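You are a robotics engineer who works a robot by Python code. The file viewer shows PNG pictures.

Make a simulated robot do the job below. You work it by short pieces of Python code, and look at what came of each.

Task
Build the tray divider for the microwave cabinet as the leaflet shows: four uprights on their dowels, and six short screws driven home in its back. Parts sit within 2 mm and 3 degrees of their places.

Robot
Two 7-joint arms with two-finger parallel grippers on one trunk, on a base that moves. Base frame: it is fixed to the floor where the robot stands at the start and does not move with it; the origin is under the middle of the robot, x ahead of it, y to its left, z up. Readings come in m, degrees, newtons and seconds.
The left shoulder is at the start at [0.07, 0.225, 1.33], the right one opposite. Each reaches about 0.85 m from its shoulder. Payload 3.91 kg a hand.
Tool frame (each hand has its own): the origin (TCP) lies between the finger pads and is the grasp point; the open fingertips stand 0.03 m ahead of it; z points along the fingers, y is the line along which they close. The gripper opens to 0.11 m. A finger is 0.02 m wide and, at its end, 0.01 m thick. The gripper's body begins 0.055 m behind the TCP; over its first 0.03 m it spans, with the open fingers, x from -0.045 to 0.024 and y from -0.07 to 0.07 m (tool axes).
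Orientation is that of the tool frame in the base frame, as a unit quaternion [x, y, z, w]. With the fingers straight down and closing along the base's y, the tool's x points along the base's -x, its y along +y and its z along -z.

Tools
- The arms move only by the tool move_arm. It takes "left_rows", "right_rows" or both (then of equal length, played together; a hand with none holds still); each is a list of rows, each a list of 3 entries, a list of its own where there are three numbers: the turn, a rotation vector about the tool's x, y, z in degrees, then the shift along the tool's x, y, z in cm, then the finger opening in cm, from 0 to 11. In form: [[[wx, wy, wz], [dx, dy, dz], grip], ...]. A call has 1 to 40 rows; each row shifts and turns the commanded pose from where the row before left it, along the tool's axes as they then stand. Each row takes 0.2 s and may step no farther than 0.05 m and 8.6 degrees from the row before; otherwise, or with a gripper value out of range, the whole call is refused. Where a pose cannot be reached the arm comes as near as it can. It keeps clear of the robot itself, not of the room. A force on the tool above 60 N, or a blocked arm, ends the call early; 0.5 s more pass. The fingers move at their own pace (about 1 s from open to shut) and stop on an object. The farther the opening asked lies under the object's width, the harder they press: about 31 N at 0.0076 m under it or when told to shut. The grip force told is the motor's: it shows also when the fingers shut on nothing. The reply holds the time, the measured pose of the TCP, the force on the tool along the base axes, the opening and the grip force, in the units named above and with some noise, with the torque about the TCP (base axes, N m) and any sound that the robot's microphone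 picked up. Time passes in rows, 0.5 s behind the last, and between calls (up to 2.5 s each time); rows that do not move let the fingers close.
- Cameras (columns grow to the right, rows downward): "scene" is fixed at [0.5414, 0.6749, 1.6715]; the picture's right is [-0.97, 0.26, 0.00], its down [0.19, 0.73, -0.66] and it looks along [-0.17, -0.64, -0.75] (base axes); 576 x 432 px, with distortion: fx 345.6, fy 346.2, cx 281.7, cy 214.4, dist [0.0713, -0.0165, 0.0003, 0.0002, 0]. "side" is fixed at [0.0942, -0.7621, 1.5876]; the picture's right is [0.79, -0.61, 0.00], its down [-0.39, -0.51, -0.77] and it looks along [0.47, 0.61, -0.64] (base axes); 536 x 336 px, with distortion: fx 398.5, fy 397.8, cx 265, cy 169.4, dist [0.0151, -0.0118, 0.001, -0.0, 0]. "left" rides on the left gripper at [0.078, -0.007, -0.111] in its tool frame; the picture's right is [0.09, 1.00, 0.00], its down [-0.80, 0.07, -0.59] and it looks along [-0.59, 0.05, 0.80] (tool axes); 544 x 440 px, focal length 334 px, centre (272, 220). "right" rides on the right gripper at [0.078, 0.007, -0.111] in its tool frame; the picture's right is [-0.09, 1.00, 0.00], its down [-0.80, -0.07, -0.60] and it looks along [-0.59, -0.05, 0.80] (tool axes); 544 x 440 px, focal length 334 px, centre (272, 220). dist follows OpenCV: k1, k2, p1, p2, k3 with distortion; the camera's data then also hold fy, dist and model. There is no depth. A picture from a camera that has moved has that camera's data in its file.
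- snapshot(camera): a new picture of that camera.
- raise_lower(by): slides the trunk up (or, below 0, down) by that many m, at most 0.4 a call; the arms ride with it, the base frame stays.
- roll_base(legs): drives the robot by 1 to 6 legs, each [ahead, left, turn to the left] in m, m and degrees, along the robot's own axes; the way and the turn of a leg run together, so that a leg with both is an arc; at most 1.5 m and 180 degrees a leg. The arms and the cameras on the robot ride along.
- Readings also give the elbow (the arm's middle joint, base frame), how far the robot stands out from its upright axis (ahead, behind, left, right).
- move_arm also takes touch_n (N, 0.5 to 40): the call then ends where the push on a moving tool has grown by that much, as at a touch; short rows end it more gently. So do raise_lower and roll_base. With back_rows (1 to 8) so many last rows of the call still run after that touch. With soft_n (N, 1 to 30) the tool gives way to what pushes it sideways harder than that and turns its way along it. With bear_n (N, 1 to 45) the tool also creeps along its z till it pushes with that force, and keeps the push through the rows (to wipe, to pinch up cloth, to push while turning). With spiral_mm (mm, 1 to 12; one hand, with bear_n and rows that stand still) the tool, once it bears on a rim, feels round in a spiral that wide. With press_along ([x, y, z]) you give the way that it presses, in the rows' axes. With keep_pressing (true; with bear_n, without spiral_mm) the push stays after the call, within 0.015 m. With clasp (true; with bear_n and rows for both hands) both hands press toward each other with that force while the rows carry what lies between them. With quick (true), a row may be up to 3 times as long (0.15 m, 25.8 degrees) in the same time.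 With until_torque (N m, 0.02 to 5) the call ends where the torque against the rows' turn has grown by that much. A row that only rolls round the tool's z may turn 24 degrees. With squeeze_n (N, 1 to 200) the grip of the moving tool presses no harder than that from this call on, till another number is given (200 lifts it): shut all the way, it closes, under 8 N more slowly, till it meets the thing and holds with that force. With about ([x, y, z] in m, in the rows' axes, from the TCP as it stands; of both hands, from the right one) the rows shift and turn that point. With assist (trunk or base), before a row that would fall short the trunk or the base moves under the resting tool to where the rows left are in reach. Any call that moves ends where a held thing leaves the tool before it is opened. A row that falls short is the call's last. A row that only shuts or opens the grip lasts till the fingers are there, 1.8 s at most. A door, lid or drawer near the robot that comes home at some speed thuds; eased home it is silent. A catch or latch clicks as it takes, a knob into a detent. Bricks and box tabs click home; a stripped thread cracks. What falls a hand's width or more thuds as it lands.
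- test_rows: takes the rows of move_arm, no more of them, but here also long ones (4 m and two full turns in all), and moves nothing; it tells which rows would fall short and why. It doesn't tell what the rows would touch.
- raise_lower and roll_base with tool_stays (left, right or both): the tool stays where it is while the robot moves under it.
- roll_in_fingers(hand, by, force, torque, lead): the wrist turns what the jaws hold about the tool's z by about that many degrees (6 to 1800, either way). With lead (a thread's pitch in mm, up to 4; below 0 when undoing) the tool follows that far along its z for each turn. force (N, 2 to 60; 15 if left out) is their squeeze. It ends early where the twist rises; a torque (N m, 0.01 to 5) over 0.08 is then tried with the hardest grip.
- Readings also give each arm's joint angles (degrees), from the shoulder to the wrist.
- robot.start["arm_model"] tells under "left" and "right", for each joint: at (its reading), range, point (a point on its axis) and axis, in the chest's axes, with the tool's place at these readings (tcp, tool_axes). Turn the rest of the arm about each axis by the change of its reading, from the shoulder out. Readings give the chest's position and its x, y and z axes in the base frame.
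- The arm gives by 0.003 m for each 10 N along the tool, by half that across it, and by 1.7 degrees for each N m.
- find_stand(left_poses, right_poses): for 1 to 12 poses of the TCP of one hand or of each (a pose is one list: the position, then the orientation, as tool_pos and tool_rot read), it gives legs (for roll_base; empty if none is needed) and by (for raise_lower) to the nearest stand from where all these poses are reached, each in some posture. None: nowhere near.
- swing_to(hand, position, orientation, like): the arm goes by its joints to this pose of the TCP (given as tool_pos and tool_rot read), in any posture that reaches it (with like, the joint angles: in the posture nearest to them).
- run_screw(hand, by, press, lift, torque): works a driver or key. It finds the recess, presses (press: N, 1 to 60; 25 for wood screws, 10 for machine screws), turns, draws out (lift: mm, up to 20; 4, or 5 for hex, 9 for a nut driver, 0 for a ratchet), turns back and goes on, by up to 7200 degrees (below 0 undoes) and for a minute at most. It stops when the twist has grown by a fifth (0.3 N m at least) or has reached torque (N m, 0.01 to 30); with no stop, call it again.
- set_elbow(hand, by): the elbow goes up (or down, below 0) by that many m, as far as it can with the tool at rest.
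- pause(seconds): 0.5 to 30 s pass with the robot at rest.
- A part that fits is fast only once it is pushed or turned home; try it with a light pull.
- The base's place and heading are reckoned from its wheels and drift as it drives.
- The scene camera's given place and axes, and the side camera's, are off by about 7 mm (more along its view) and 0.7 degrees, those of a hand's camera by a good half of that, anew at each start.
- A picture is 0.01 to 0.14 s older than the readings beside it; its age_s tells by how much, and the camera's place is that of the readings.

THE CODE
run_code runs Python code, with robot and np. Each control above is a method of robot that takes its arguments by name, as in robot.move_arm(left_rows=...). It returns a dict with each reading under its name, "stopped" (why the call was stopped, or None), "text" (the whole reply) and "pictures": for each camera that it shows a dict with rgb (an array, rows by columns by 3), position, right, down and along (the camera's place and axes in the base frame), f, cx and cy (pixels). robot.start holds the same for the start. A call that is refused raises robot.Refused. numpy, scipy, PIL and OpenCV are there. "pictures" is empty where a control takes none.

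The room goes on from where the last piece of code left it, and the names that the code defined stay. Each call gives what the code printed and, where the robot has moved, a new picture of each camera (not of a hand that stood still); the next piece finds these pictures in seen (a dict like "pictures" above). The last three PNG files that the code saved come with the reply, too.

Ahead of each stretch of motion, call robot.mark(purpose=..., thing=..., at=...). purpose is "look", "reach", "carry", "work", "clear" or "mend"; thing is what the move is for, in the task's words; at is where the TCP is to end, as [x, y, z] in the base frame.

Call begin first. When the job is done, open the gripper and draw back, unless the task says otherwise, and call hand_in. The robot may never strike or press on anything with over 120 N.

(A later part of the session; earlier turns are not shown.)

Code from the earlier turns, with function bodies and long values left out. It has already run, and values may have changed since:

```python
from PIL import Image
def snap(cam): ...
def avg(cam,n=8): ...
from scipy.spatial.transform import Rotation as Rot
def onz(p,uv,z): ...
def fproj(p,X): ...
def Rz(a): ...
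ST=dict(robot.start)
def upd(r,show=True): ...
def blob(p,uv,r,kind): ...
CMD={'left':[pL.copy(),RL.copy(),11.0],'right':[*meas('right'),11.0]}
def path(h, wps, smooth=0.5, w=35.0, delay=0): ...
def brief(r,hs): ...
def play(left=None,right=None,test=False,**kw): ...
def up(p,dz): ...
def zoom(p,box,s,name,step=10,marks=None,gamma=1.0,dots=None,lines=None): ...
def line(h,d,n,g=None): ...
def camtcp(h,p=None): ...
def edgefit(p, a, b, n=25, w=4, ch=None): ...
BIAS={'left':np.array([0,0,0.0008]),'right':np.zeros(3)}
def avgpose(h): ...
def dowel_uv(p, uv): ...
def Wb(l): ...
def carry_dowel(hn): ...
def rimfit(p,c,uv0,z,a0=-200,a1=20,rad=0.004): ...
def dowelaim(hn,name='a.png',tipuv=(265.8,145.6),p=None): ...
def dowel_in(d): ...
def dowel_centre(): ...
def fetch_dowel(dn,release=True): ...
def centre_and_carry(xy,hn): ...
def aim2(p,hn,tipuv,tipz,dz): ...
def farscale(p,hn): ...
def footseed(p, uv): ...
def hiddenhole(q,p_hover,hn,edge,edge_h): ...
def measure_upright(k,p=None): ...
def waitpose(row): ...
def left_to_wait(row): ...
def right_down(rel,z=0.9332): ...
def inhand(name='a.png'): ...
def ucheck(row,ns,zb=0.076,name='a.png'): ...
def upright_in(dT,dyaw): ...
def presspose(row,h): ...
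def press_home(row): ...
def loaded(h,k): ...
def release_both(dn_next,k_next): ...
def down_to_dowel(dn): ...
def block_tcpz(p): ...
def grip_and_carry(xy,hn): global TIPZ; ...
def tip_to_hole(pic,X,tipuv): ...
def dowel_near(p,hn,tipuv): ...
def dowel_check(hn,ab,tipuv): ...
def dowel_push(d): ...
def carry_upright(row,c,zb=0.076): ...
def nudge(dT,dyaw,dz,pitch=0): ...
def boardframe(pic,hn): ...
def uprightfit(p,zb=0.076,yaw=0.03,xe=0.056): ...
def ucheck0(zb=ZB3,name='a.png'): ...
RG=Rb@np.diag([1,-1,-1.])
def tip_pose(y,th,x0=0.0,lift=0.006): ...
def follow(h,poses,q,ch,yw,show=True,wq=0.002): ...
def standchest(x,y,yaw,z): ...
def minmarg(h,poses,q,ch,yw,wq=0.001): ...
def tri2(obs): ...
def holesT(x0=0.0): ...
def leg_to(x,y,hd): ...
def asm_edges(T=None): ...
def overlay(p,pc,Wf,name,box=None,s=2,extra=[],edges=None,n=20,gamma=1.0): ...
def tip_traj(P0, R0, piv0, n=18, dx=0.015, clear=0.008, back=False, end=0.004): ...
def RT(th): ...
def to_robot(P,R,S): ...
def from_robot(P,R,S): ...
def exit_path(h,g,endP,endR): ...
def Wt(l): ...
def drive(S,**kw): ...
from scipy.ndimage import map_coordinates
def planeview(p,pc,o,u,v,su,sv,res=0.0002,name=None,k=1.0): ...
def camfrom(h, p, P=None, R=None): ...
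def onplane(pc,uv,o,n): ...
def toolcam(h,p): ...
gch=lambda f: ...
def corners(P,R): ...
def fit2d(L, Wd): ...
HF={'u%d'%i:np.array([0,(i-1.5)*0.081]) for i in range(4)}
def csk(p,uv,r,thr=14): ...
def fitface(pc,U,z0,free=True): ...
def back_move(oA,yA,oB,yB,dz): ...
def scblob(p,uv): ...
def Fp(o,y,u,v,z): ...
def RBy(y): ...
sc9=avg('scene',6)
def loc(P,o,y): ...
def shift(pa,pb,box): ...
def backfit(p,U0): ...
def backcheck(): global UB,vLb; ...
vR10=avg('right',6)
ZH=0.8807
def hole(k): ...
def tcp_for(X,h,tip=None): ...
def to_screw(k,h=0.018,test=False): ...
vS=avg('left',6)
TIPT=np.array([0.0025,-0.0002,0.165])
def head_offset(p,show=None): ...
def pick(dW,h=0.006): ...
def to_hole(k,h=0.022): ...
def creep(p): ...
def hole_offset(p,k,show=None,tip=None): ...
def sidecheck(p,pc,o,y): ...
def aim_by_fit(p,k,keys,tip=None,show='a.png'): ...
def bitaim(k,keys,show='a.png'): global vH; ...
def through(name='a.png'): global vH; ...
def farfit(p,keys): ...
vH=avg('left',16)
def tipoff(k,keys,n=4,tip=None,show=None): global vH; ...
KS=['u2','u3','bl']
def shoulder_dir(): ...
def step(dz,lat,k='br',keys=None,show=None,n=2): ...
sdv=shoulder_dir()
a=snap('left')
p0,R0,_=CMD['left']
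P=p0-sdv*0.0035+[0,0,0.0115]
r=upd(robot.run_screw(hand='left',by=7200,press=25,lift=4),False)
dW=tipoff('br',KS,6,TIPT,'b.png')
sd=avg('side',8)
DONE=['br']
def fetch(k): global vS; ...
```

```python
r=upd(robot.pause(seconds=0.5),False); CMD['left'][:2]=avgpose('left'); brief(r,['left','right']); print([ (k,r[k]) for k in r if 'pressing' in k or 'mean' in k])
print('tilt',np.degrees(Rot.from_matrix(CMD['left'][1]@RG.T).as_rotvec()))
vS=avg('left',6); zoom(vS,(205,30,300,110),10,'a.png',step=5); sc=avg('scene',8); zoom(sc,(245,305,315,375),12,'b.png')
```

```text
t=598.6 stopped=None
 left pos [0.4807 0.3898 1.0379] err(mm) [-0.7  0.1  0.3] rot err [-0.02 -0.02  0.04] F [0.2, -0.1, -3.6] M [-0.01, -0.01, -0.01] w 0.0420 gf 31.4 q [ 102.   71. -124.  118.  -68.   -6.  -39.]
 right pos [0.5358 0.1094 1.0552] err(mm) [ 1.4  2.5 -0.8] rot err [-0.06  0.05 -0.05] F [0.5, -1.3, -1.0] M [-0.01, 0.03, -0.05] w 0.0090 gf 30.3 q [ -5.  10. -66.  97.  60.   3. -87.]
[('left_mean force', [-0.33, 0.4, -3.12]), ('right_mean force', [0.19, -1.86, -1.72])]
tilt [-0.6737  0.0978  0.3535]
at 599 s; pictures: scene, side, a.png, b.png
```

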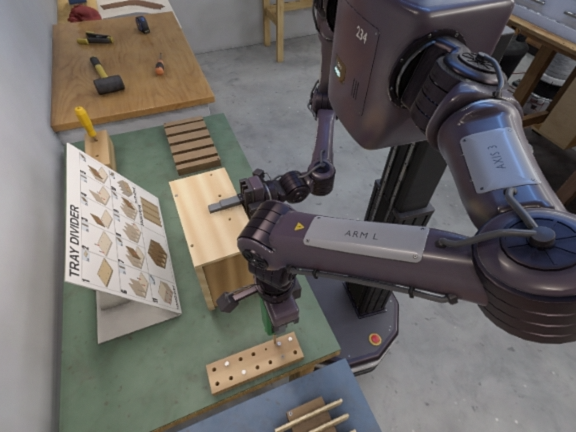

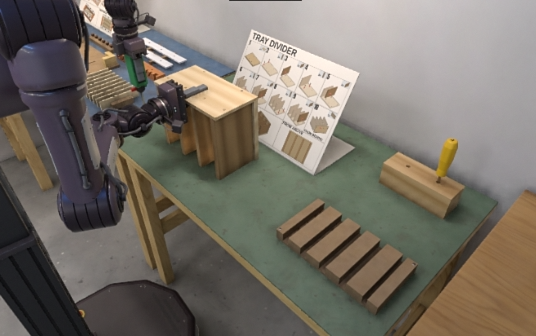

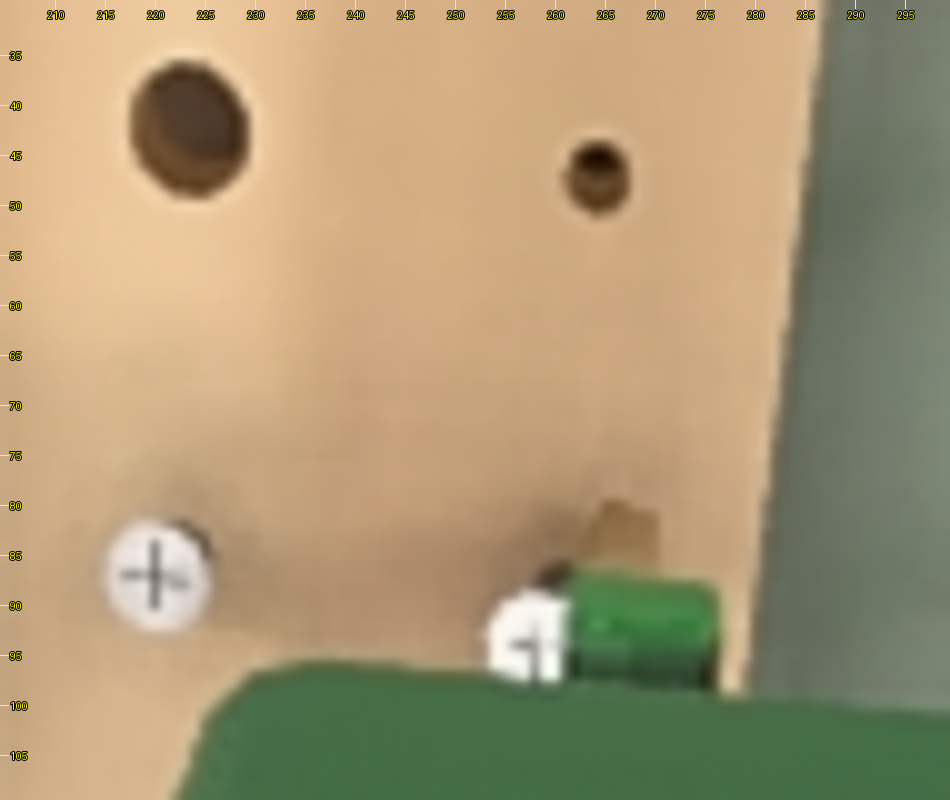

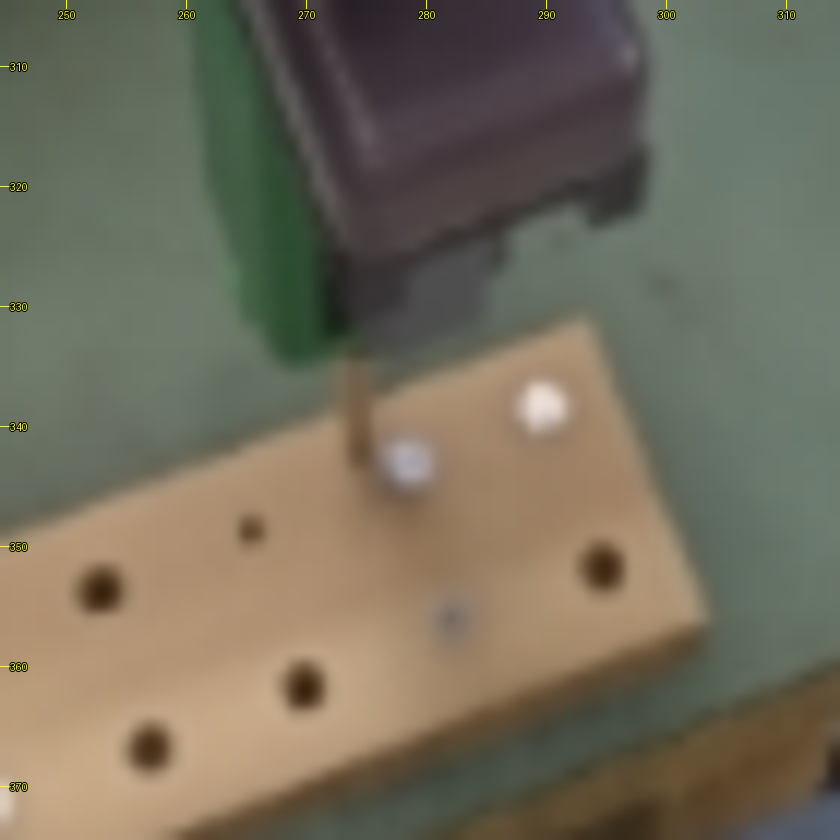

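```python
pm,Rm=avgpose('left'); X=onz(camfrom('left',vS,pm,Rm),(258,94),ZH); print(X)
P=tcp_for(X,0.016)
robot.mark(purpose='mend',thing='screw',at=tcp_for(X,0).tolist())
r=play(left=path('left',[(up(pm,0.018),None,0.0,0.05),(P,RG,0.0,0.04)],smooth=0.3))
vS=avg('left',6); dW=head_offset(vS,'a.png')
```

```text
[0.4751 0.3933 0.8807]
t=599.8 stopped=None
 left pos [0.472  0.3945 1.0615] err(mm) [-0.6  1.7 -0.2] rot err [-0.34 -0.02 -0.18] F [-0.4, -0.4, -3.9] M [0.03, 0.0, -0.03] w 0.0420 gf 31.2 q [ 106.   74. -122.  122.  -72.   -6.  -39.]
  > left joints allow a turn about the tool's z of: [130.0, -210.0]
head px [266.   76.9] head - tip (tool mm) [-0.74 -0.43 15.77] world [ -0.77   0.28 -15.78]
at 600 s; pictures: scene, left, side, a.png
```

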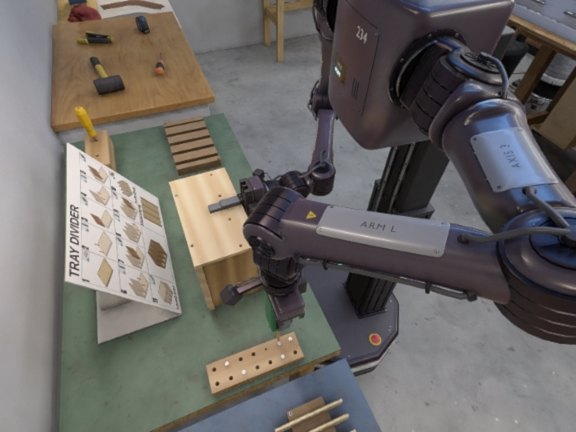

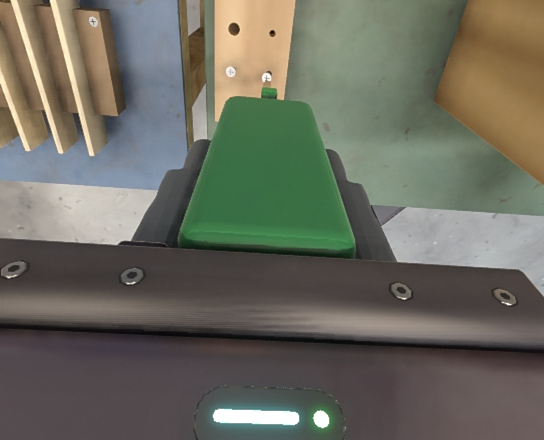

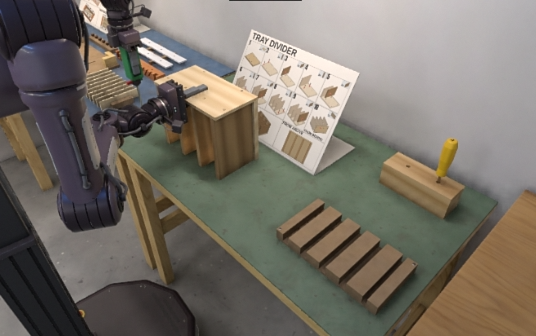

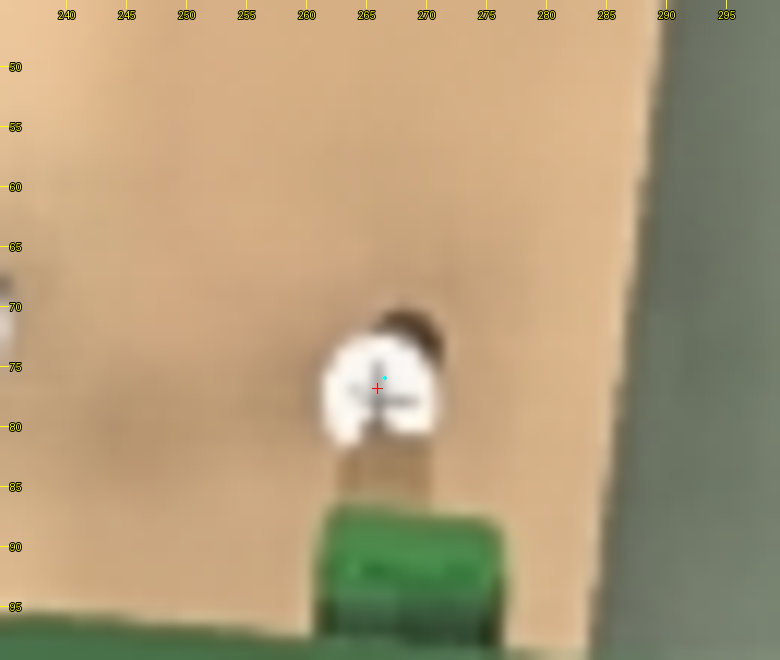

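```python
TIPT=np.array([0.0029,-0.0002,0.165]); STIP=np.array([0.0029,-0.0002,0.188])
def head_rim(p,zt,show=None,u0=None):
    t=toolcam('left',p); g=fproj(t,np.r_[TIPT[:2],zt]); f=p['f32']
    M=np.clip((55-(f[...,0]-f[...,2]))/30,0,1)*np.clip((f[...,2]-90)/50,0,1)
    rad=334.2*0.0039/((np.r_[TIPT[:2],zt]-t['position'])@t['along']); best=None; A=np.radians(np.linspace(-195,15,29)); u0=g if u0 is None else u0
    for dx in np.arange(-6,6.01,0.2):
        for dy in np.arange(-6,6.01,0.2):
            c_=u0+[dx,dy]; ys=c_[1]+1.07*np.sin(A)*rad; ok=ys<86
            i_=map_coordinates(M,[c_[1]+1.07*np.sin(A)*(rad-0.8),c_[0]+np.cos(A)*(rad-0.8)],order=1); o_=map_coordinates(M,[c_[1]+1.07*np.sin(A)*(rad+0.8),c_[0]+np.cos(A)*(rad+0.8)],order=1)
            s=((i_-o_)*ok).sum()
            if best is None or s>best[0]: best=(s,c_)
    u=best[1]; d=onz(t,u,zt)-TIPT
    if show: zoom(p,(248,60,286,98),20,show,step=2,marks=[u],dots=[g])
    print('  head px',u.round(1),'score %.0f'%best[0],'head - tip (tool mm)',(d*1000).round(1)); return RG@d
dW=head_rim(vS,avgpose('left')[0][2]-ZH)
r=play(left=line('left',dW+[0,0.0005,0.002],3))
vS=avg('left',6); dW=head_rim(vS,avgpose('left')[0][2]-ZH,'a.png')
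```

```text
head px [266.   77.3] score 25 head - tip (tool mm) [-1.4 -0.4 15.8]
t=601.6 stopped=None
 left pos [0.4712 0.3948 1.0464] err(mm) [ 0.   1.2 -1.5] rot err [-0.34 -0.02 -0.06] F [0.3, -0.4, -3.3] M [-0.02, 0.01, 0.02] w 0.0420 gf 32.0 q [ 103.   74. -123.  121.  -70.   -7.  -40.]
  > left joints allow a turn about the tool's z of: [130.0, -210.0]
  head px [267.7  79.7] score 24 head - tip (tool mm) [0.5 0.9 0.6]
at 602 s; pictures: scene, left, side, a.png
```

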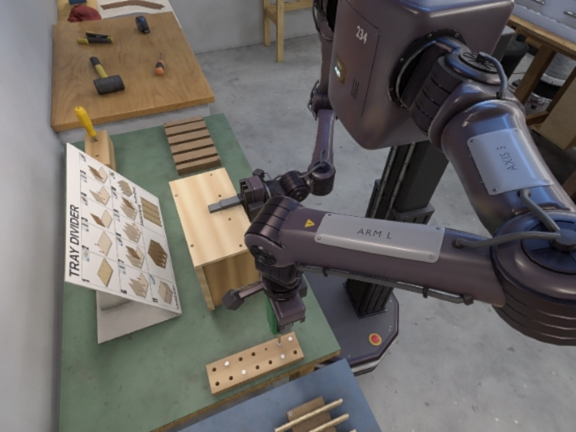

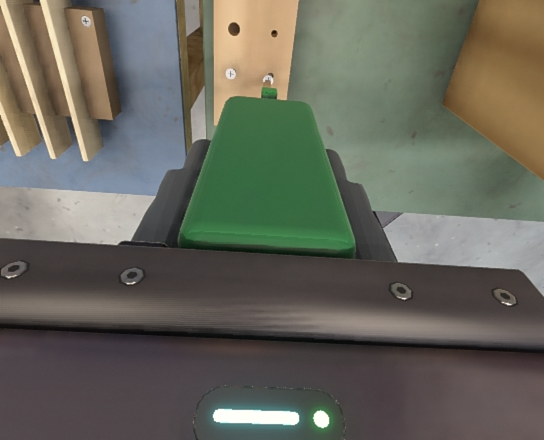

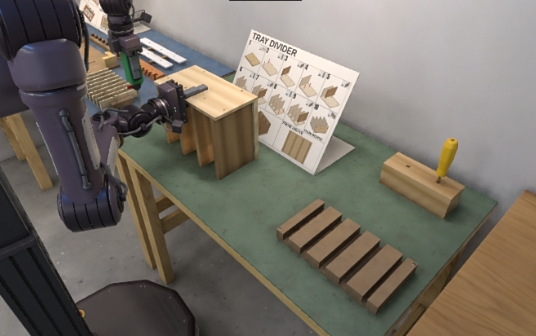

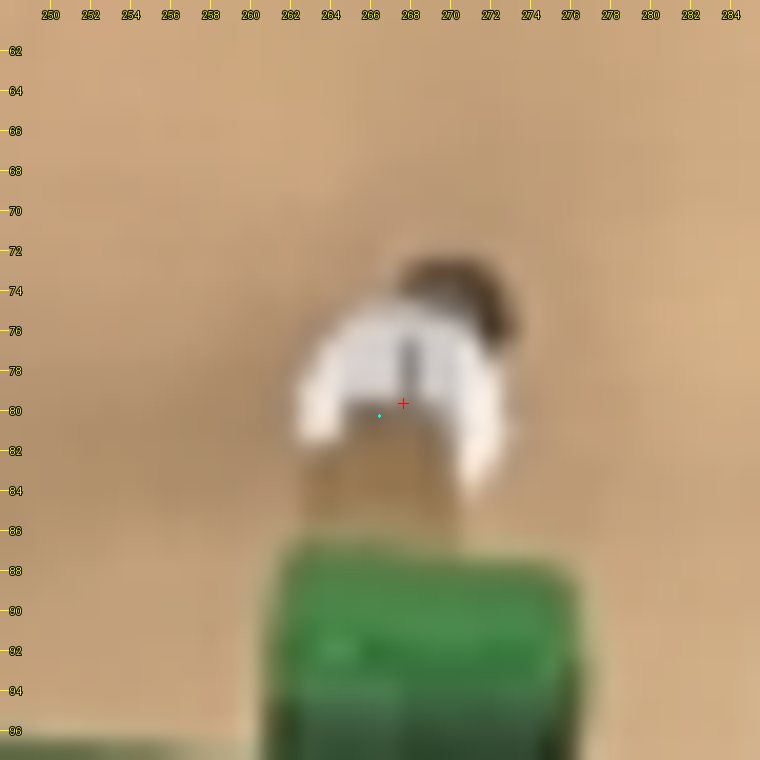

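```python
robot.mark(purpose='work',thing='screw',at=up(CMD['left'][0],-0.004).tolist())
p0,R0,_=CMD['left']; a=p0+np.r_[dW[:2]*1.3,0]
r=play(left=[(a,R0,0.0)]+[(up(a,-z),R0,0.0) for z in (0.001,0.002,0.003,0.004,0.005)])
vS=avg('left',6); dW=head_rim(vS,0.163,'a.png'); print(avgpose('left')[0])
```

```text
t=603.0 stopped=None
 left pos [0.4706 0.3919 1.0453] err(mm) [-1.4 -0.6  2.4] rot err [-0.34 -0.02 -0.18] F [-1.5, 0.1, 5.4] M [-0.03, 0.04, 0.0] w 0.0420 gf 30.7 q [ 103.   73. -123.  121.  -70.   -7.  -40.]
  > left joints allow a turn about the tool's z of: [130.0, -210.0]
  head px [266.6  81.3] score 24 head - tip (tool mm) [-0.1  0.2 -2. ]
[0.4714 0.3925 1.0441]
at 604 s; pictures: scene, left, side, a.png
```

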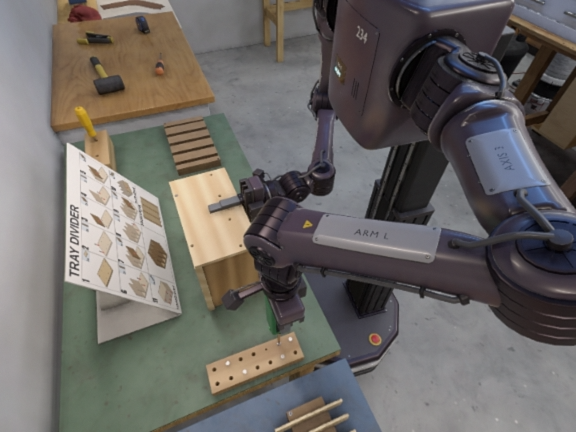

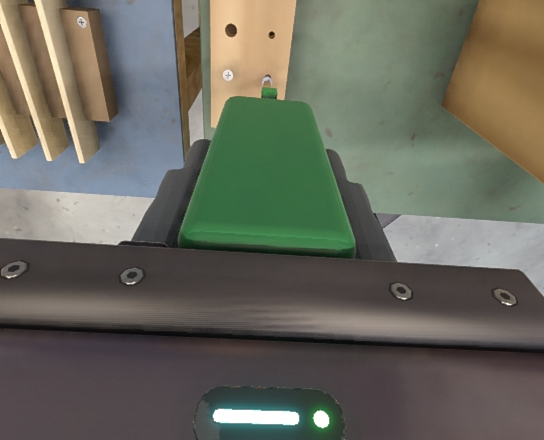

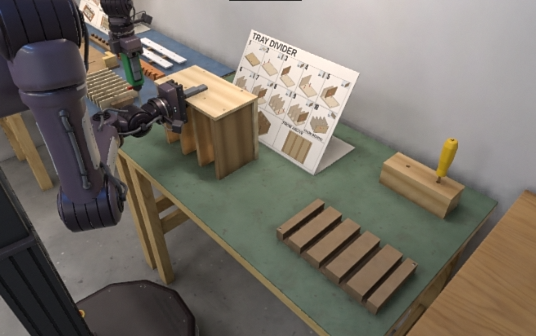

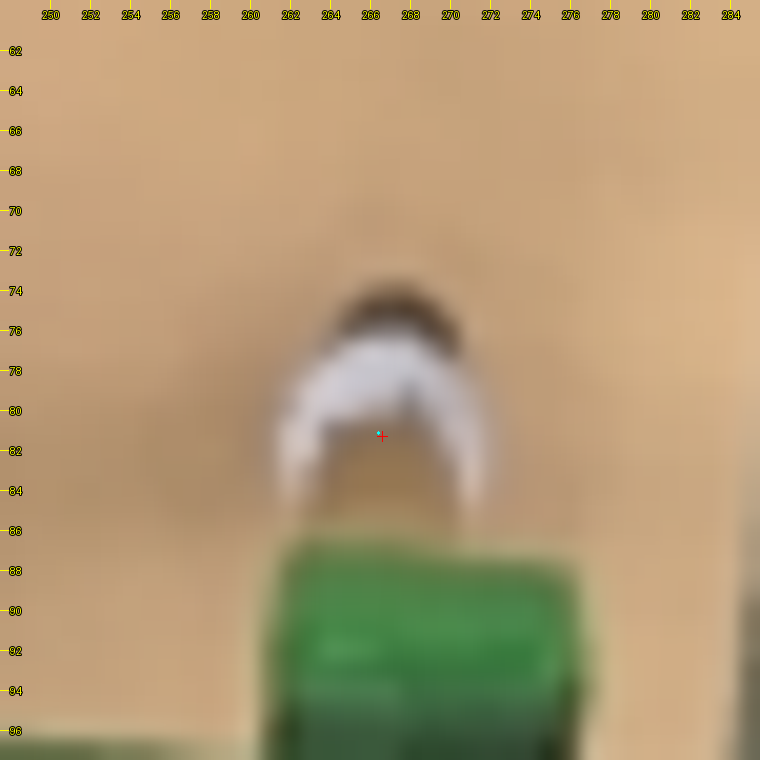

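```python
def lift_screw():
    global vS
    p0,R0,_=CMD['left']; robot.mark(purpose='carry',thing='screw',at=up(p0,0.026).tolist())
    r=play(left=[(up(p0,z),R0,0.0) for z in (0.002,0.005,0.009,0.015,0.021,0.026)])
    vS=avg('left',5); d=head_rim(vS,0.163,'b.png'); return np.linalg.norm(d[:2])<0.0015
def hover_hole(k,keys):
    global vH,FB
    vH=avg('left',10); pm,Rm=avgpose('left'); pc=camfrom('left',vH,pm,Rm)
    U={kk:csk(vH,csk(vH,fproj(pc,hole(kk)),7.5),7) for kk in keys}; o,y,res=fitface(pc,U,1.0595); Xf=Fp(o,y,*HF[k],o[2])
    u=csk(vH,csk(vH,fproj(pc,Xf),5.8),5.8); ud=blob(vH,u,3.0,'hole'); X1=onz(pc,u,o[2]); X2=onz(pc,ud,o[2]-0.0025); X=(X1+X2)/2; X[2]=o[2]; FB=X-Xf
    dW=X-(pm+Rm@STIP); print('fit',o,'yaw %.2f'%y,'res',np.abs(res).max(),'rim-fit',((X1-Xf)*1000).round(1),'dark-fit',((X2-Xf)*1000).round(1),'hole - point',(dW*1000).round(1))
    zoom(vH,(248,54,286,92),20,'a.png',step=2,marks=[fproj(pc,X)],dots=[fproj(pc,Xf)]); return dW
if lift_screw():
    r=to_hole('u3',0.019)
    KS=['u2','u1','u0']; dW=hover_hole('u3',KS); print('creep',np.round(creep(avg('right',6)),2))
    zoom(vH,(0,0,544,260),2.5,'c.png',step=20)
```

```text
t=605.2 stopped=None
 left pos [0.4708 0.3928 1.068 ] err(mm) [-1.2  0.3 -0.9] rot err [-0.34 -0.02 -0.18] F [-0.3, 0.7, -3.6] M [0.02, -0.01, 0.0] w 0.0420 gf 30.7 q [ 105.   75. -121.  123.  -74.   -5.  -38.]
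  > left joints allow a turn about the tool's z of: [130.0, -210.0]
  head px [266.6  81.1] score 19 head - tip (tool mm) [ 0.   0.2 -2. ]
14 rows; every row is in reach
t=608.3 stopped=None
 left pos [0.509  0.2301 1.2673] err(mm) [-1.4  0.2  0.8] rot err [-0.34 -0.02 -0.06] F [-0.8, -0.4, -3.5] M [-0.02, 0.02, -0.05] w 0.0420 gf 31.2 q [ 140.   39. -120.  121.  -73.   33.   -7.]
  > left joints allow a turn about the tool's z of: [170.0, -180.0]
fit [0.5281 0.1094 1.0583] yaw 6.44 res 0.1 rim-fit [-0.1  0.   0. ] dark-fit [ 0.1 -0.  -2.5] hole - point [  1.7   0.9 -21. ]
creep [-2.93 -2.39 -1.64]
at 608 s; pictures: scene, left, side, b.png, a.png, c.png
```

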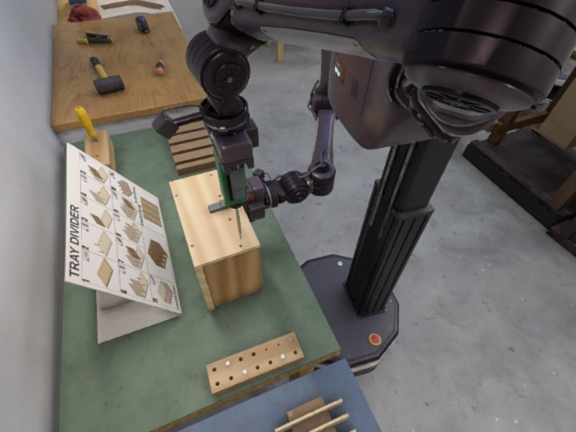

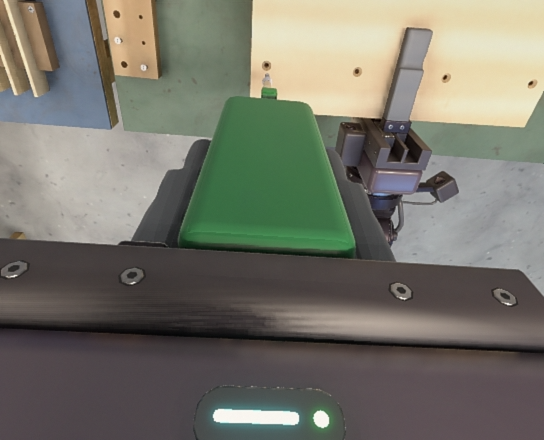

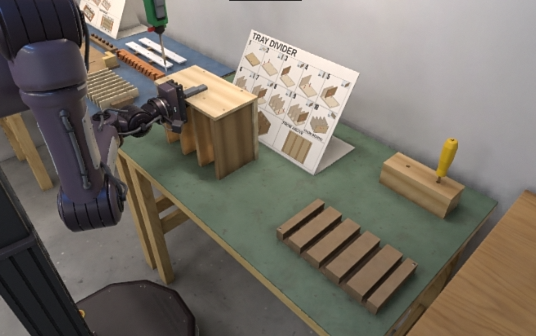

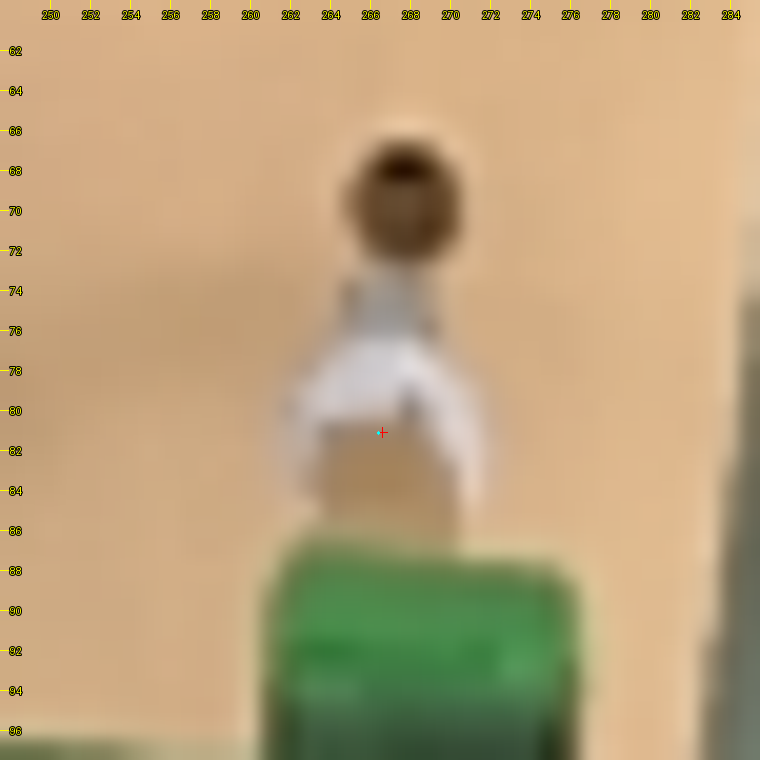

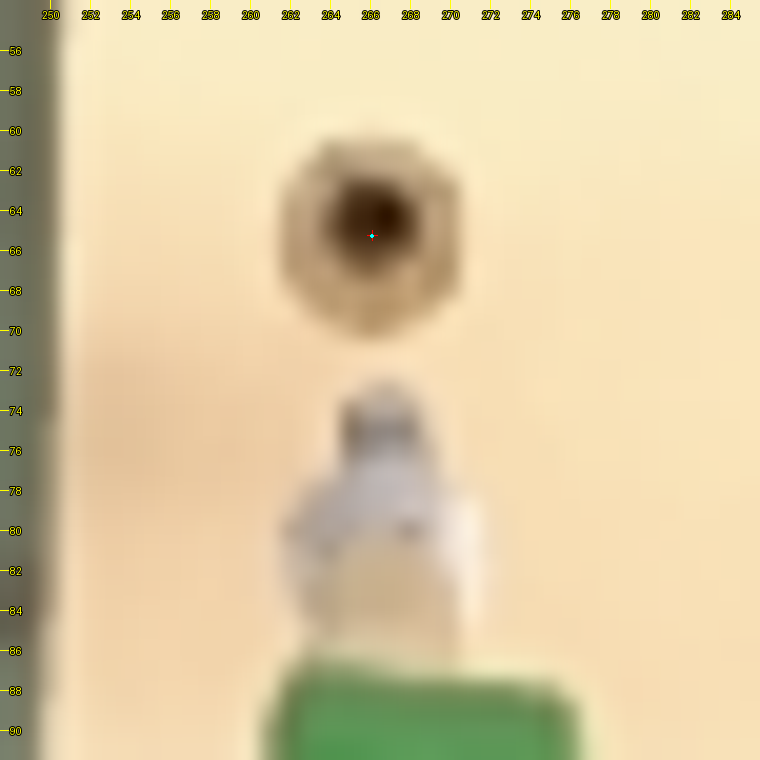

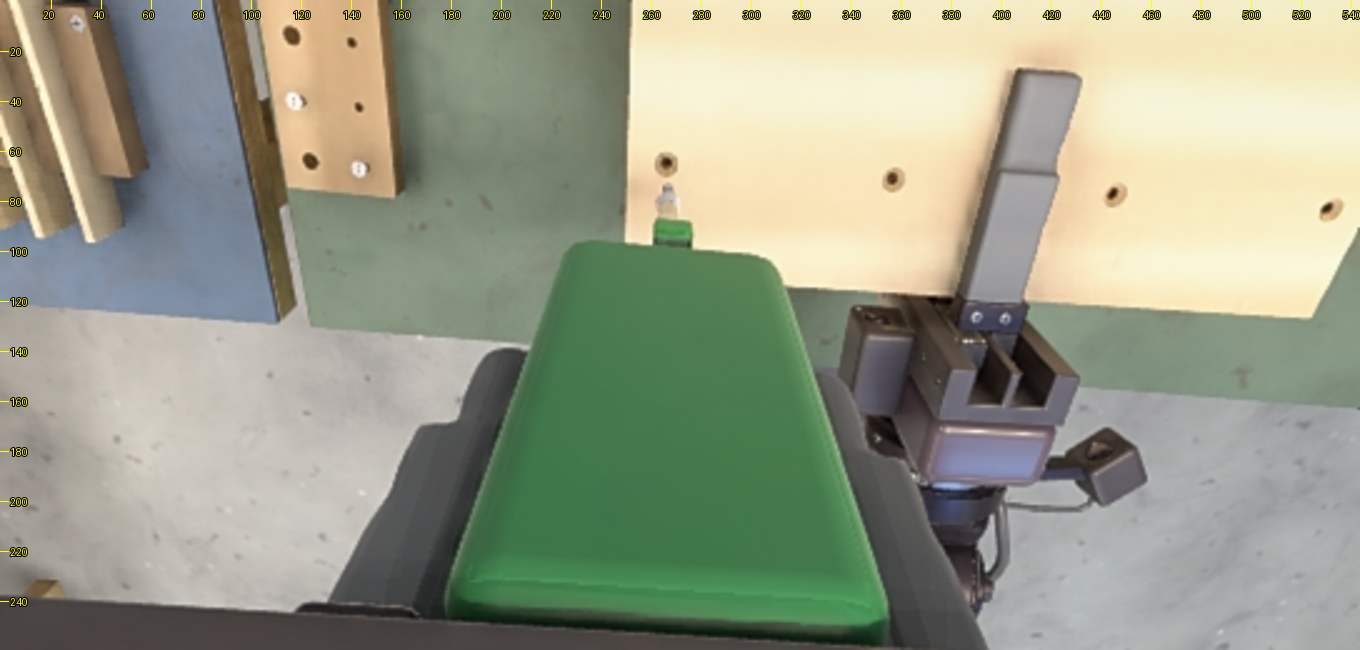

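```python
vRH=avg('right',10); a=np.array(zoom(vRH,(235,0,345,265),3.5,None,gamma=0.6)); b=np.array(zoom(vR10,(235,0,345,265),3.5,None,gamma=0.6)); Image.fromarray(np.hstack([a,b])).save('a.png')
print(ST['right_tool_pos'],ST['right_wrist_force'],ST['right_moment'])
pm,Rm=avgpose('left'); pc=camfrom('left',vH,pm,Rm); U={kk:csk(vH,csk(vH,fproj(pc,hole(kk)),6.3),6.3) for kk in ('u3','u2','u1','u0')}; o,y,res=fitface(pc,U,1.0595)
for a_,b_ in [((406,30),(401,65)),((431.5,33),(423,62))]:
    E=edgefit(vH,a_,b_,n=10,w=3); print('finger edge',loc(onz(pc,E,o[2]+0.010),o,y)[[0,-1]]*1000)
vH2=avg('left',24); zoom(vH2,(257,56,276,75),44,'b.png',step=2,gamma=0.6,marks=[U['u3']])
sc=avg('scene',16); print('work foot in scene',shift(sc9,sc,(200,292,266,315)),'block',shift(sc9,sc,(200,352,250,398)),'leaflet',shift(sc9,sc,(66,150,150,300)))
```

```text
[0.5358, 0.1099, 1.0552] [0.1, -0.7, -0.7] [0.0, 0.07, 0.11]
finger edge [[35.657  11.2616]
 [ 9.7254  7.7247]]
finger edge [[ 34.7443 -11.5471]
 [ 13.2102 -11.0544]]
work foot in scene [-1.14  1.34] block [ 0.53 -0.02] leaflet [0.01 0.  ]
at 608 s; pictures: a.png, b.png
```

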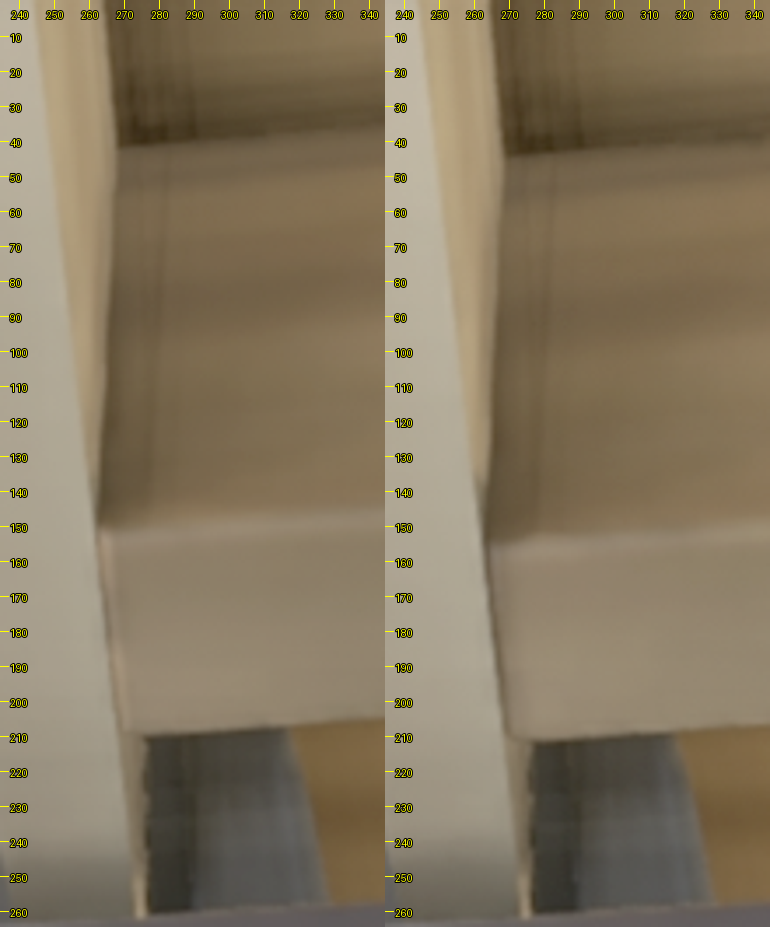

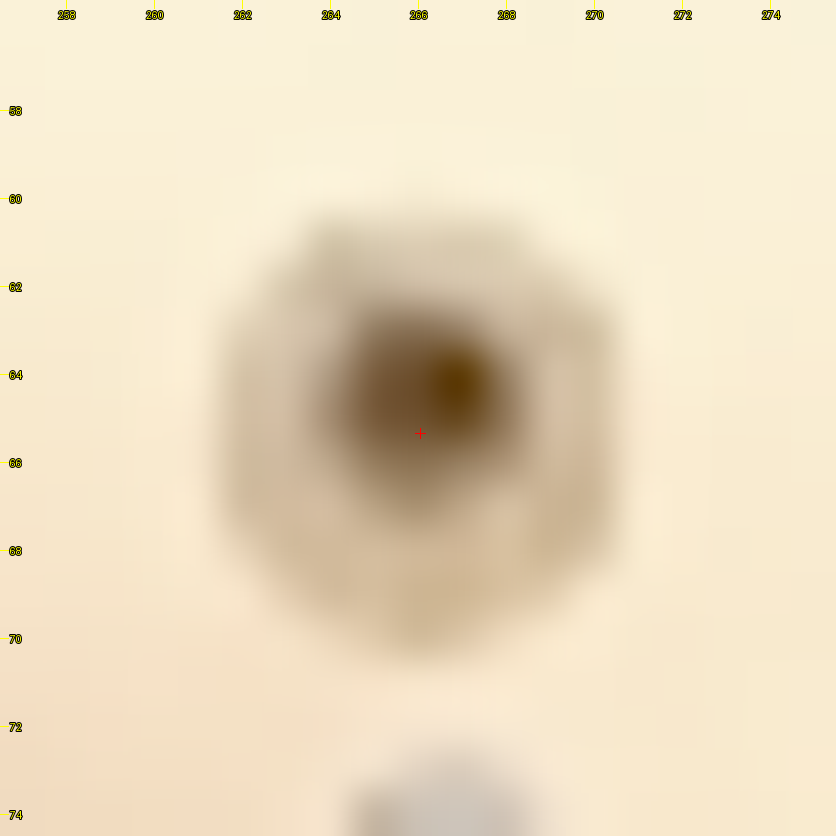

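```python
oK=np.array([0.5281,0.1094,1.0595]); yK=6.44
P=tcp_for(hole('bl'),0.019,STIP)
robot.mark(purpose='carry',thing='screw',at=up(P,-0.032).tolist())
r=play(left=path('left',[(P,RG,0.0,0.12)],smooth=0.6))
vH=avg('left',16); zoom(vH,(150,0,544,200),3.5,'c.png',step=20)
KS=['u1','u0','br']
pm,Rm=avgpose('left'); pc=camfrom('left',vH,pm,Rm); print({k:fproj(pc,hole(k)).round(1) for k in HF})
```

```text
t=610.1 stopped=None
 left pos [0.6131 0.2007 1.2645] err(mm) [ 0.1  0.3 -2. ] rot err [-0.34 -0.02 -0.18] F [0.1, 0.3, -3.1] M [-0.01, 0.02, 0.03] w 0.0420 gf 30.9 q [ 132.   23. -124.   95.  -71.   36.  -18.]
  > left joints allow a turn about the tool's z of: [160.0, -190.0]
{'u0': array([449.5, 179.1]), 'u1': array([375.2, 175.1]), 'u2': array([299.4, 171.1]), 'u3': array([221.9, 167. ]), 'bl': array([265.8,  69.2]), 'br': array([446.7,  81.3])}
at 610 s; pictures: scene, left, side, c.png
```

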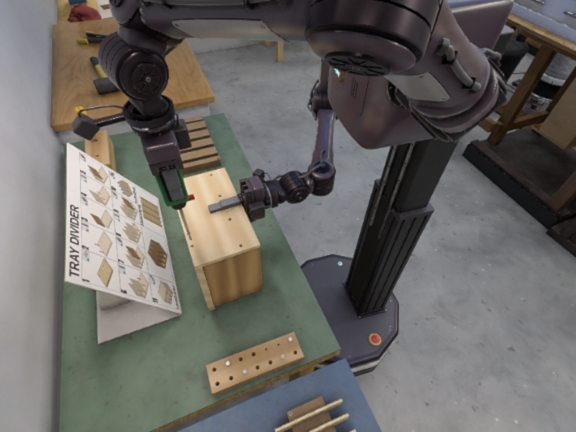

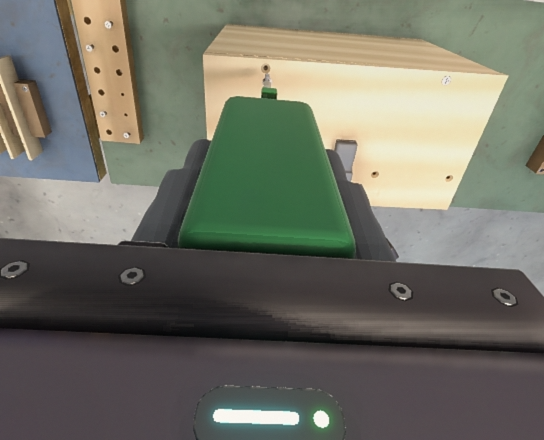

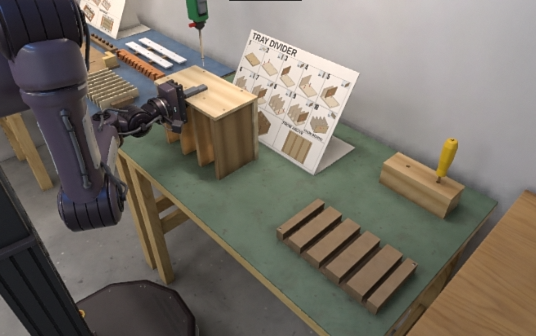

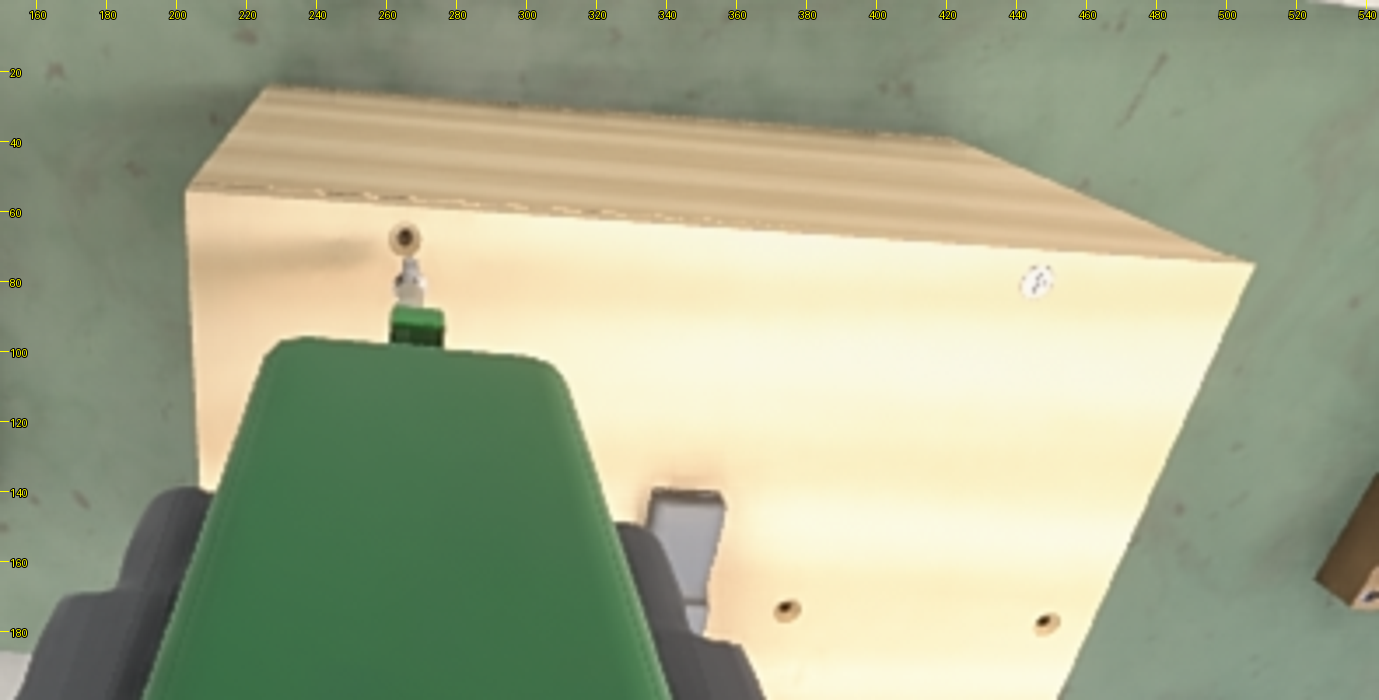

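```python
def headc(p,uv,r=6.5):
    f=p['f32']; x,y=uv
    for it in range(4):
        s=np.arange(-r-2.5,r+2.51,0.25); xx,yy=np.meshgrid(x+s,y+s); rr=np.hypot(xx-x,yy-y)
        g=map_coordinates(f[...,0]-f[...,2],[yy,xx],order=1); bg=np.median(g[(rr>r)&(rr<=r+2.5)]); lo=np.percentile(g[rr<3],40)
        m=np.clip(((bg-g)/(bg-lo+1e-6)-0.3)/0.4,0,1)*(rr<=r); x,y=(m*xx).sum()/m.sum(),(m*yy).sum()/m.sum()
    return np.array([x,y])
_csk=csk
def feat(p,pc,k):
    g=fproj(pc,hole(k)); return headc(p,g) if k in DONE else _csk(p,_csk(p,g,7.5),6.6)
def facefit(p,keys):
    pm,Rm=avgpose('left'); pc=camfrom('left',p,pm,Rm); U={kk:feat(p,pc,kk) for kk in keys}; o,y,res=fitface(pc,U,1.0595); return pm,Rm,pc,o,y,res,U
pm,Rm,pc,o,y,res,U=facefit(vH,['u1','u0','bl']); print(o,y,res,'br head at',loc(onz(pc,feat(vH,pc,'br'),o[2]),o,y)*1000)
for nm,z,chn in (('back far edge',o[2],1),('base foot',o[2]-0.209,0)):
    A,B=fproj(pc,Fp(o,y,0.105,0.125,z)),fproj(pc,Fp(o,y,0.105,-0.125,z)); E=edgefit(vH,A,B,n=60,w=3,ch=lambda f:f[...,chn]); Q=loc(onz(pc,E,z),o,y); co=np.polyfit(Q[:,1],Q[:,0],1)
    k_=np.abs(Q[:,0]-np.polyval(co,Q[:,1]))<0.0004; co=np.polyfit(Q[k_,1],Q[k_,0],1); print(nm,'u at v=0: %.2f mm, slope %.3f deg'%(co[1]*1000,np.degrees(co[0])),k_.sum())
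sidecheck(vH,pc,o,y)
im=planeview(vH,pc,Fp(o,y,0.105,0,o[2]),-Rz(y)[:,1],-Rz(y)[:,0],(-0.145,0.145),(-0.008,0.012),res=0.0002,k=2.0); Image.fromarray(im).resize((1450,400),Image.BICUBIC).save('b.png')
zoom(vH,(195,40,285,95),14,'a.png',step=5); zoom(vH,(432,66,460,94),28,'c.png',step=2)
```

```text
[0.5284 0.1098 1.058 ] 6.490475073998094 [[-0.05  0.06]
 [ 0.04 -0.03]
 [ 0.01 -0.03]] br head at [ 98.1631 -81.0351]
back far edge u at v=0: 105.41 mm, slope 0.081 deg 60
base foot u at v=0: 104.36 mm, slope 0.171 deg 17
side -1 v at top -133.42 mm, slope -0.26 deg
side 1 v at top 136.16 mm, slope -0.19 deg
back right edge [  85.1953 -135.2323]
back left edge [ 52.8352 135.4786]
back far edge [ 105.2061 -109.9023]
back far edge [105.5199 109.9804]
at 610 s; pictures: b.png, a.png, c.png
```

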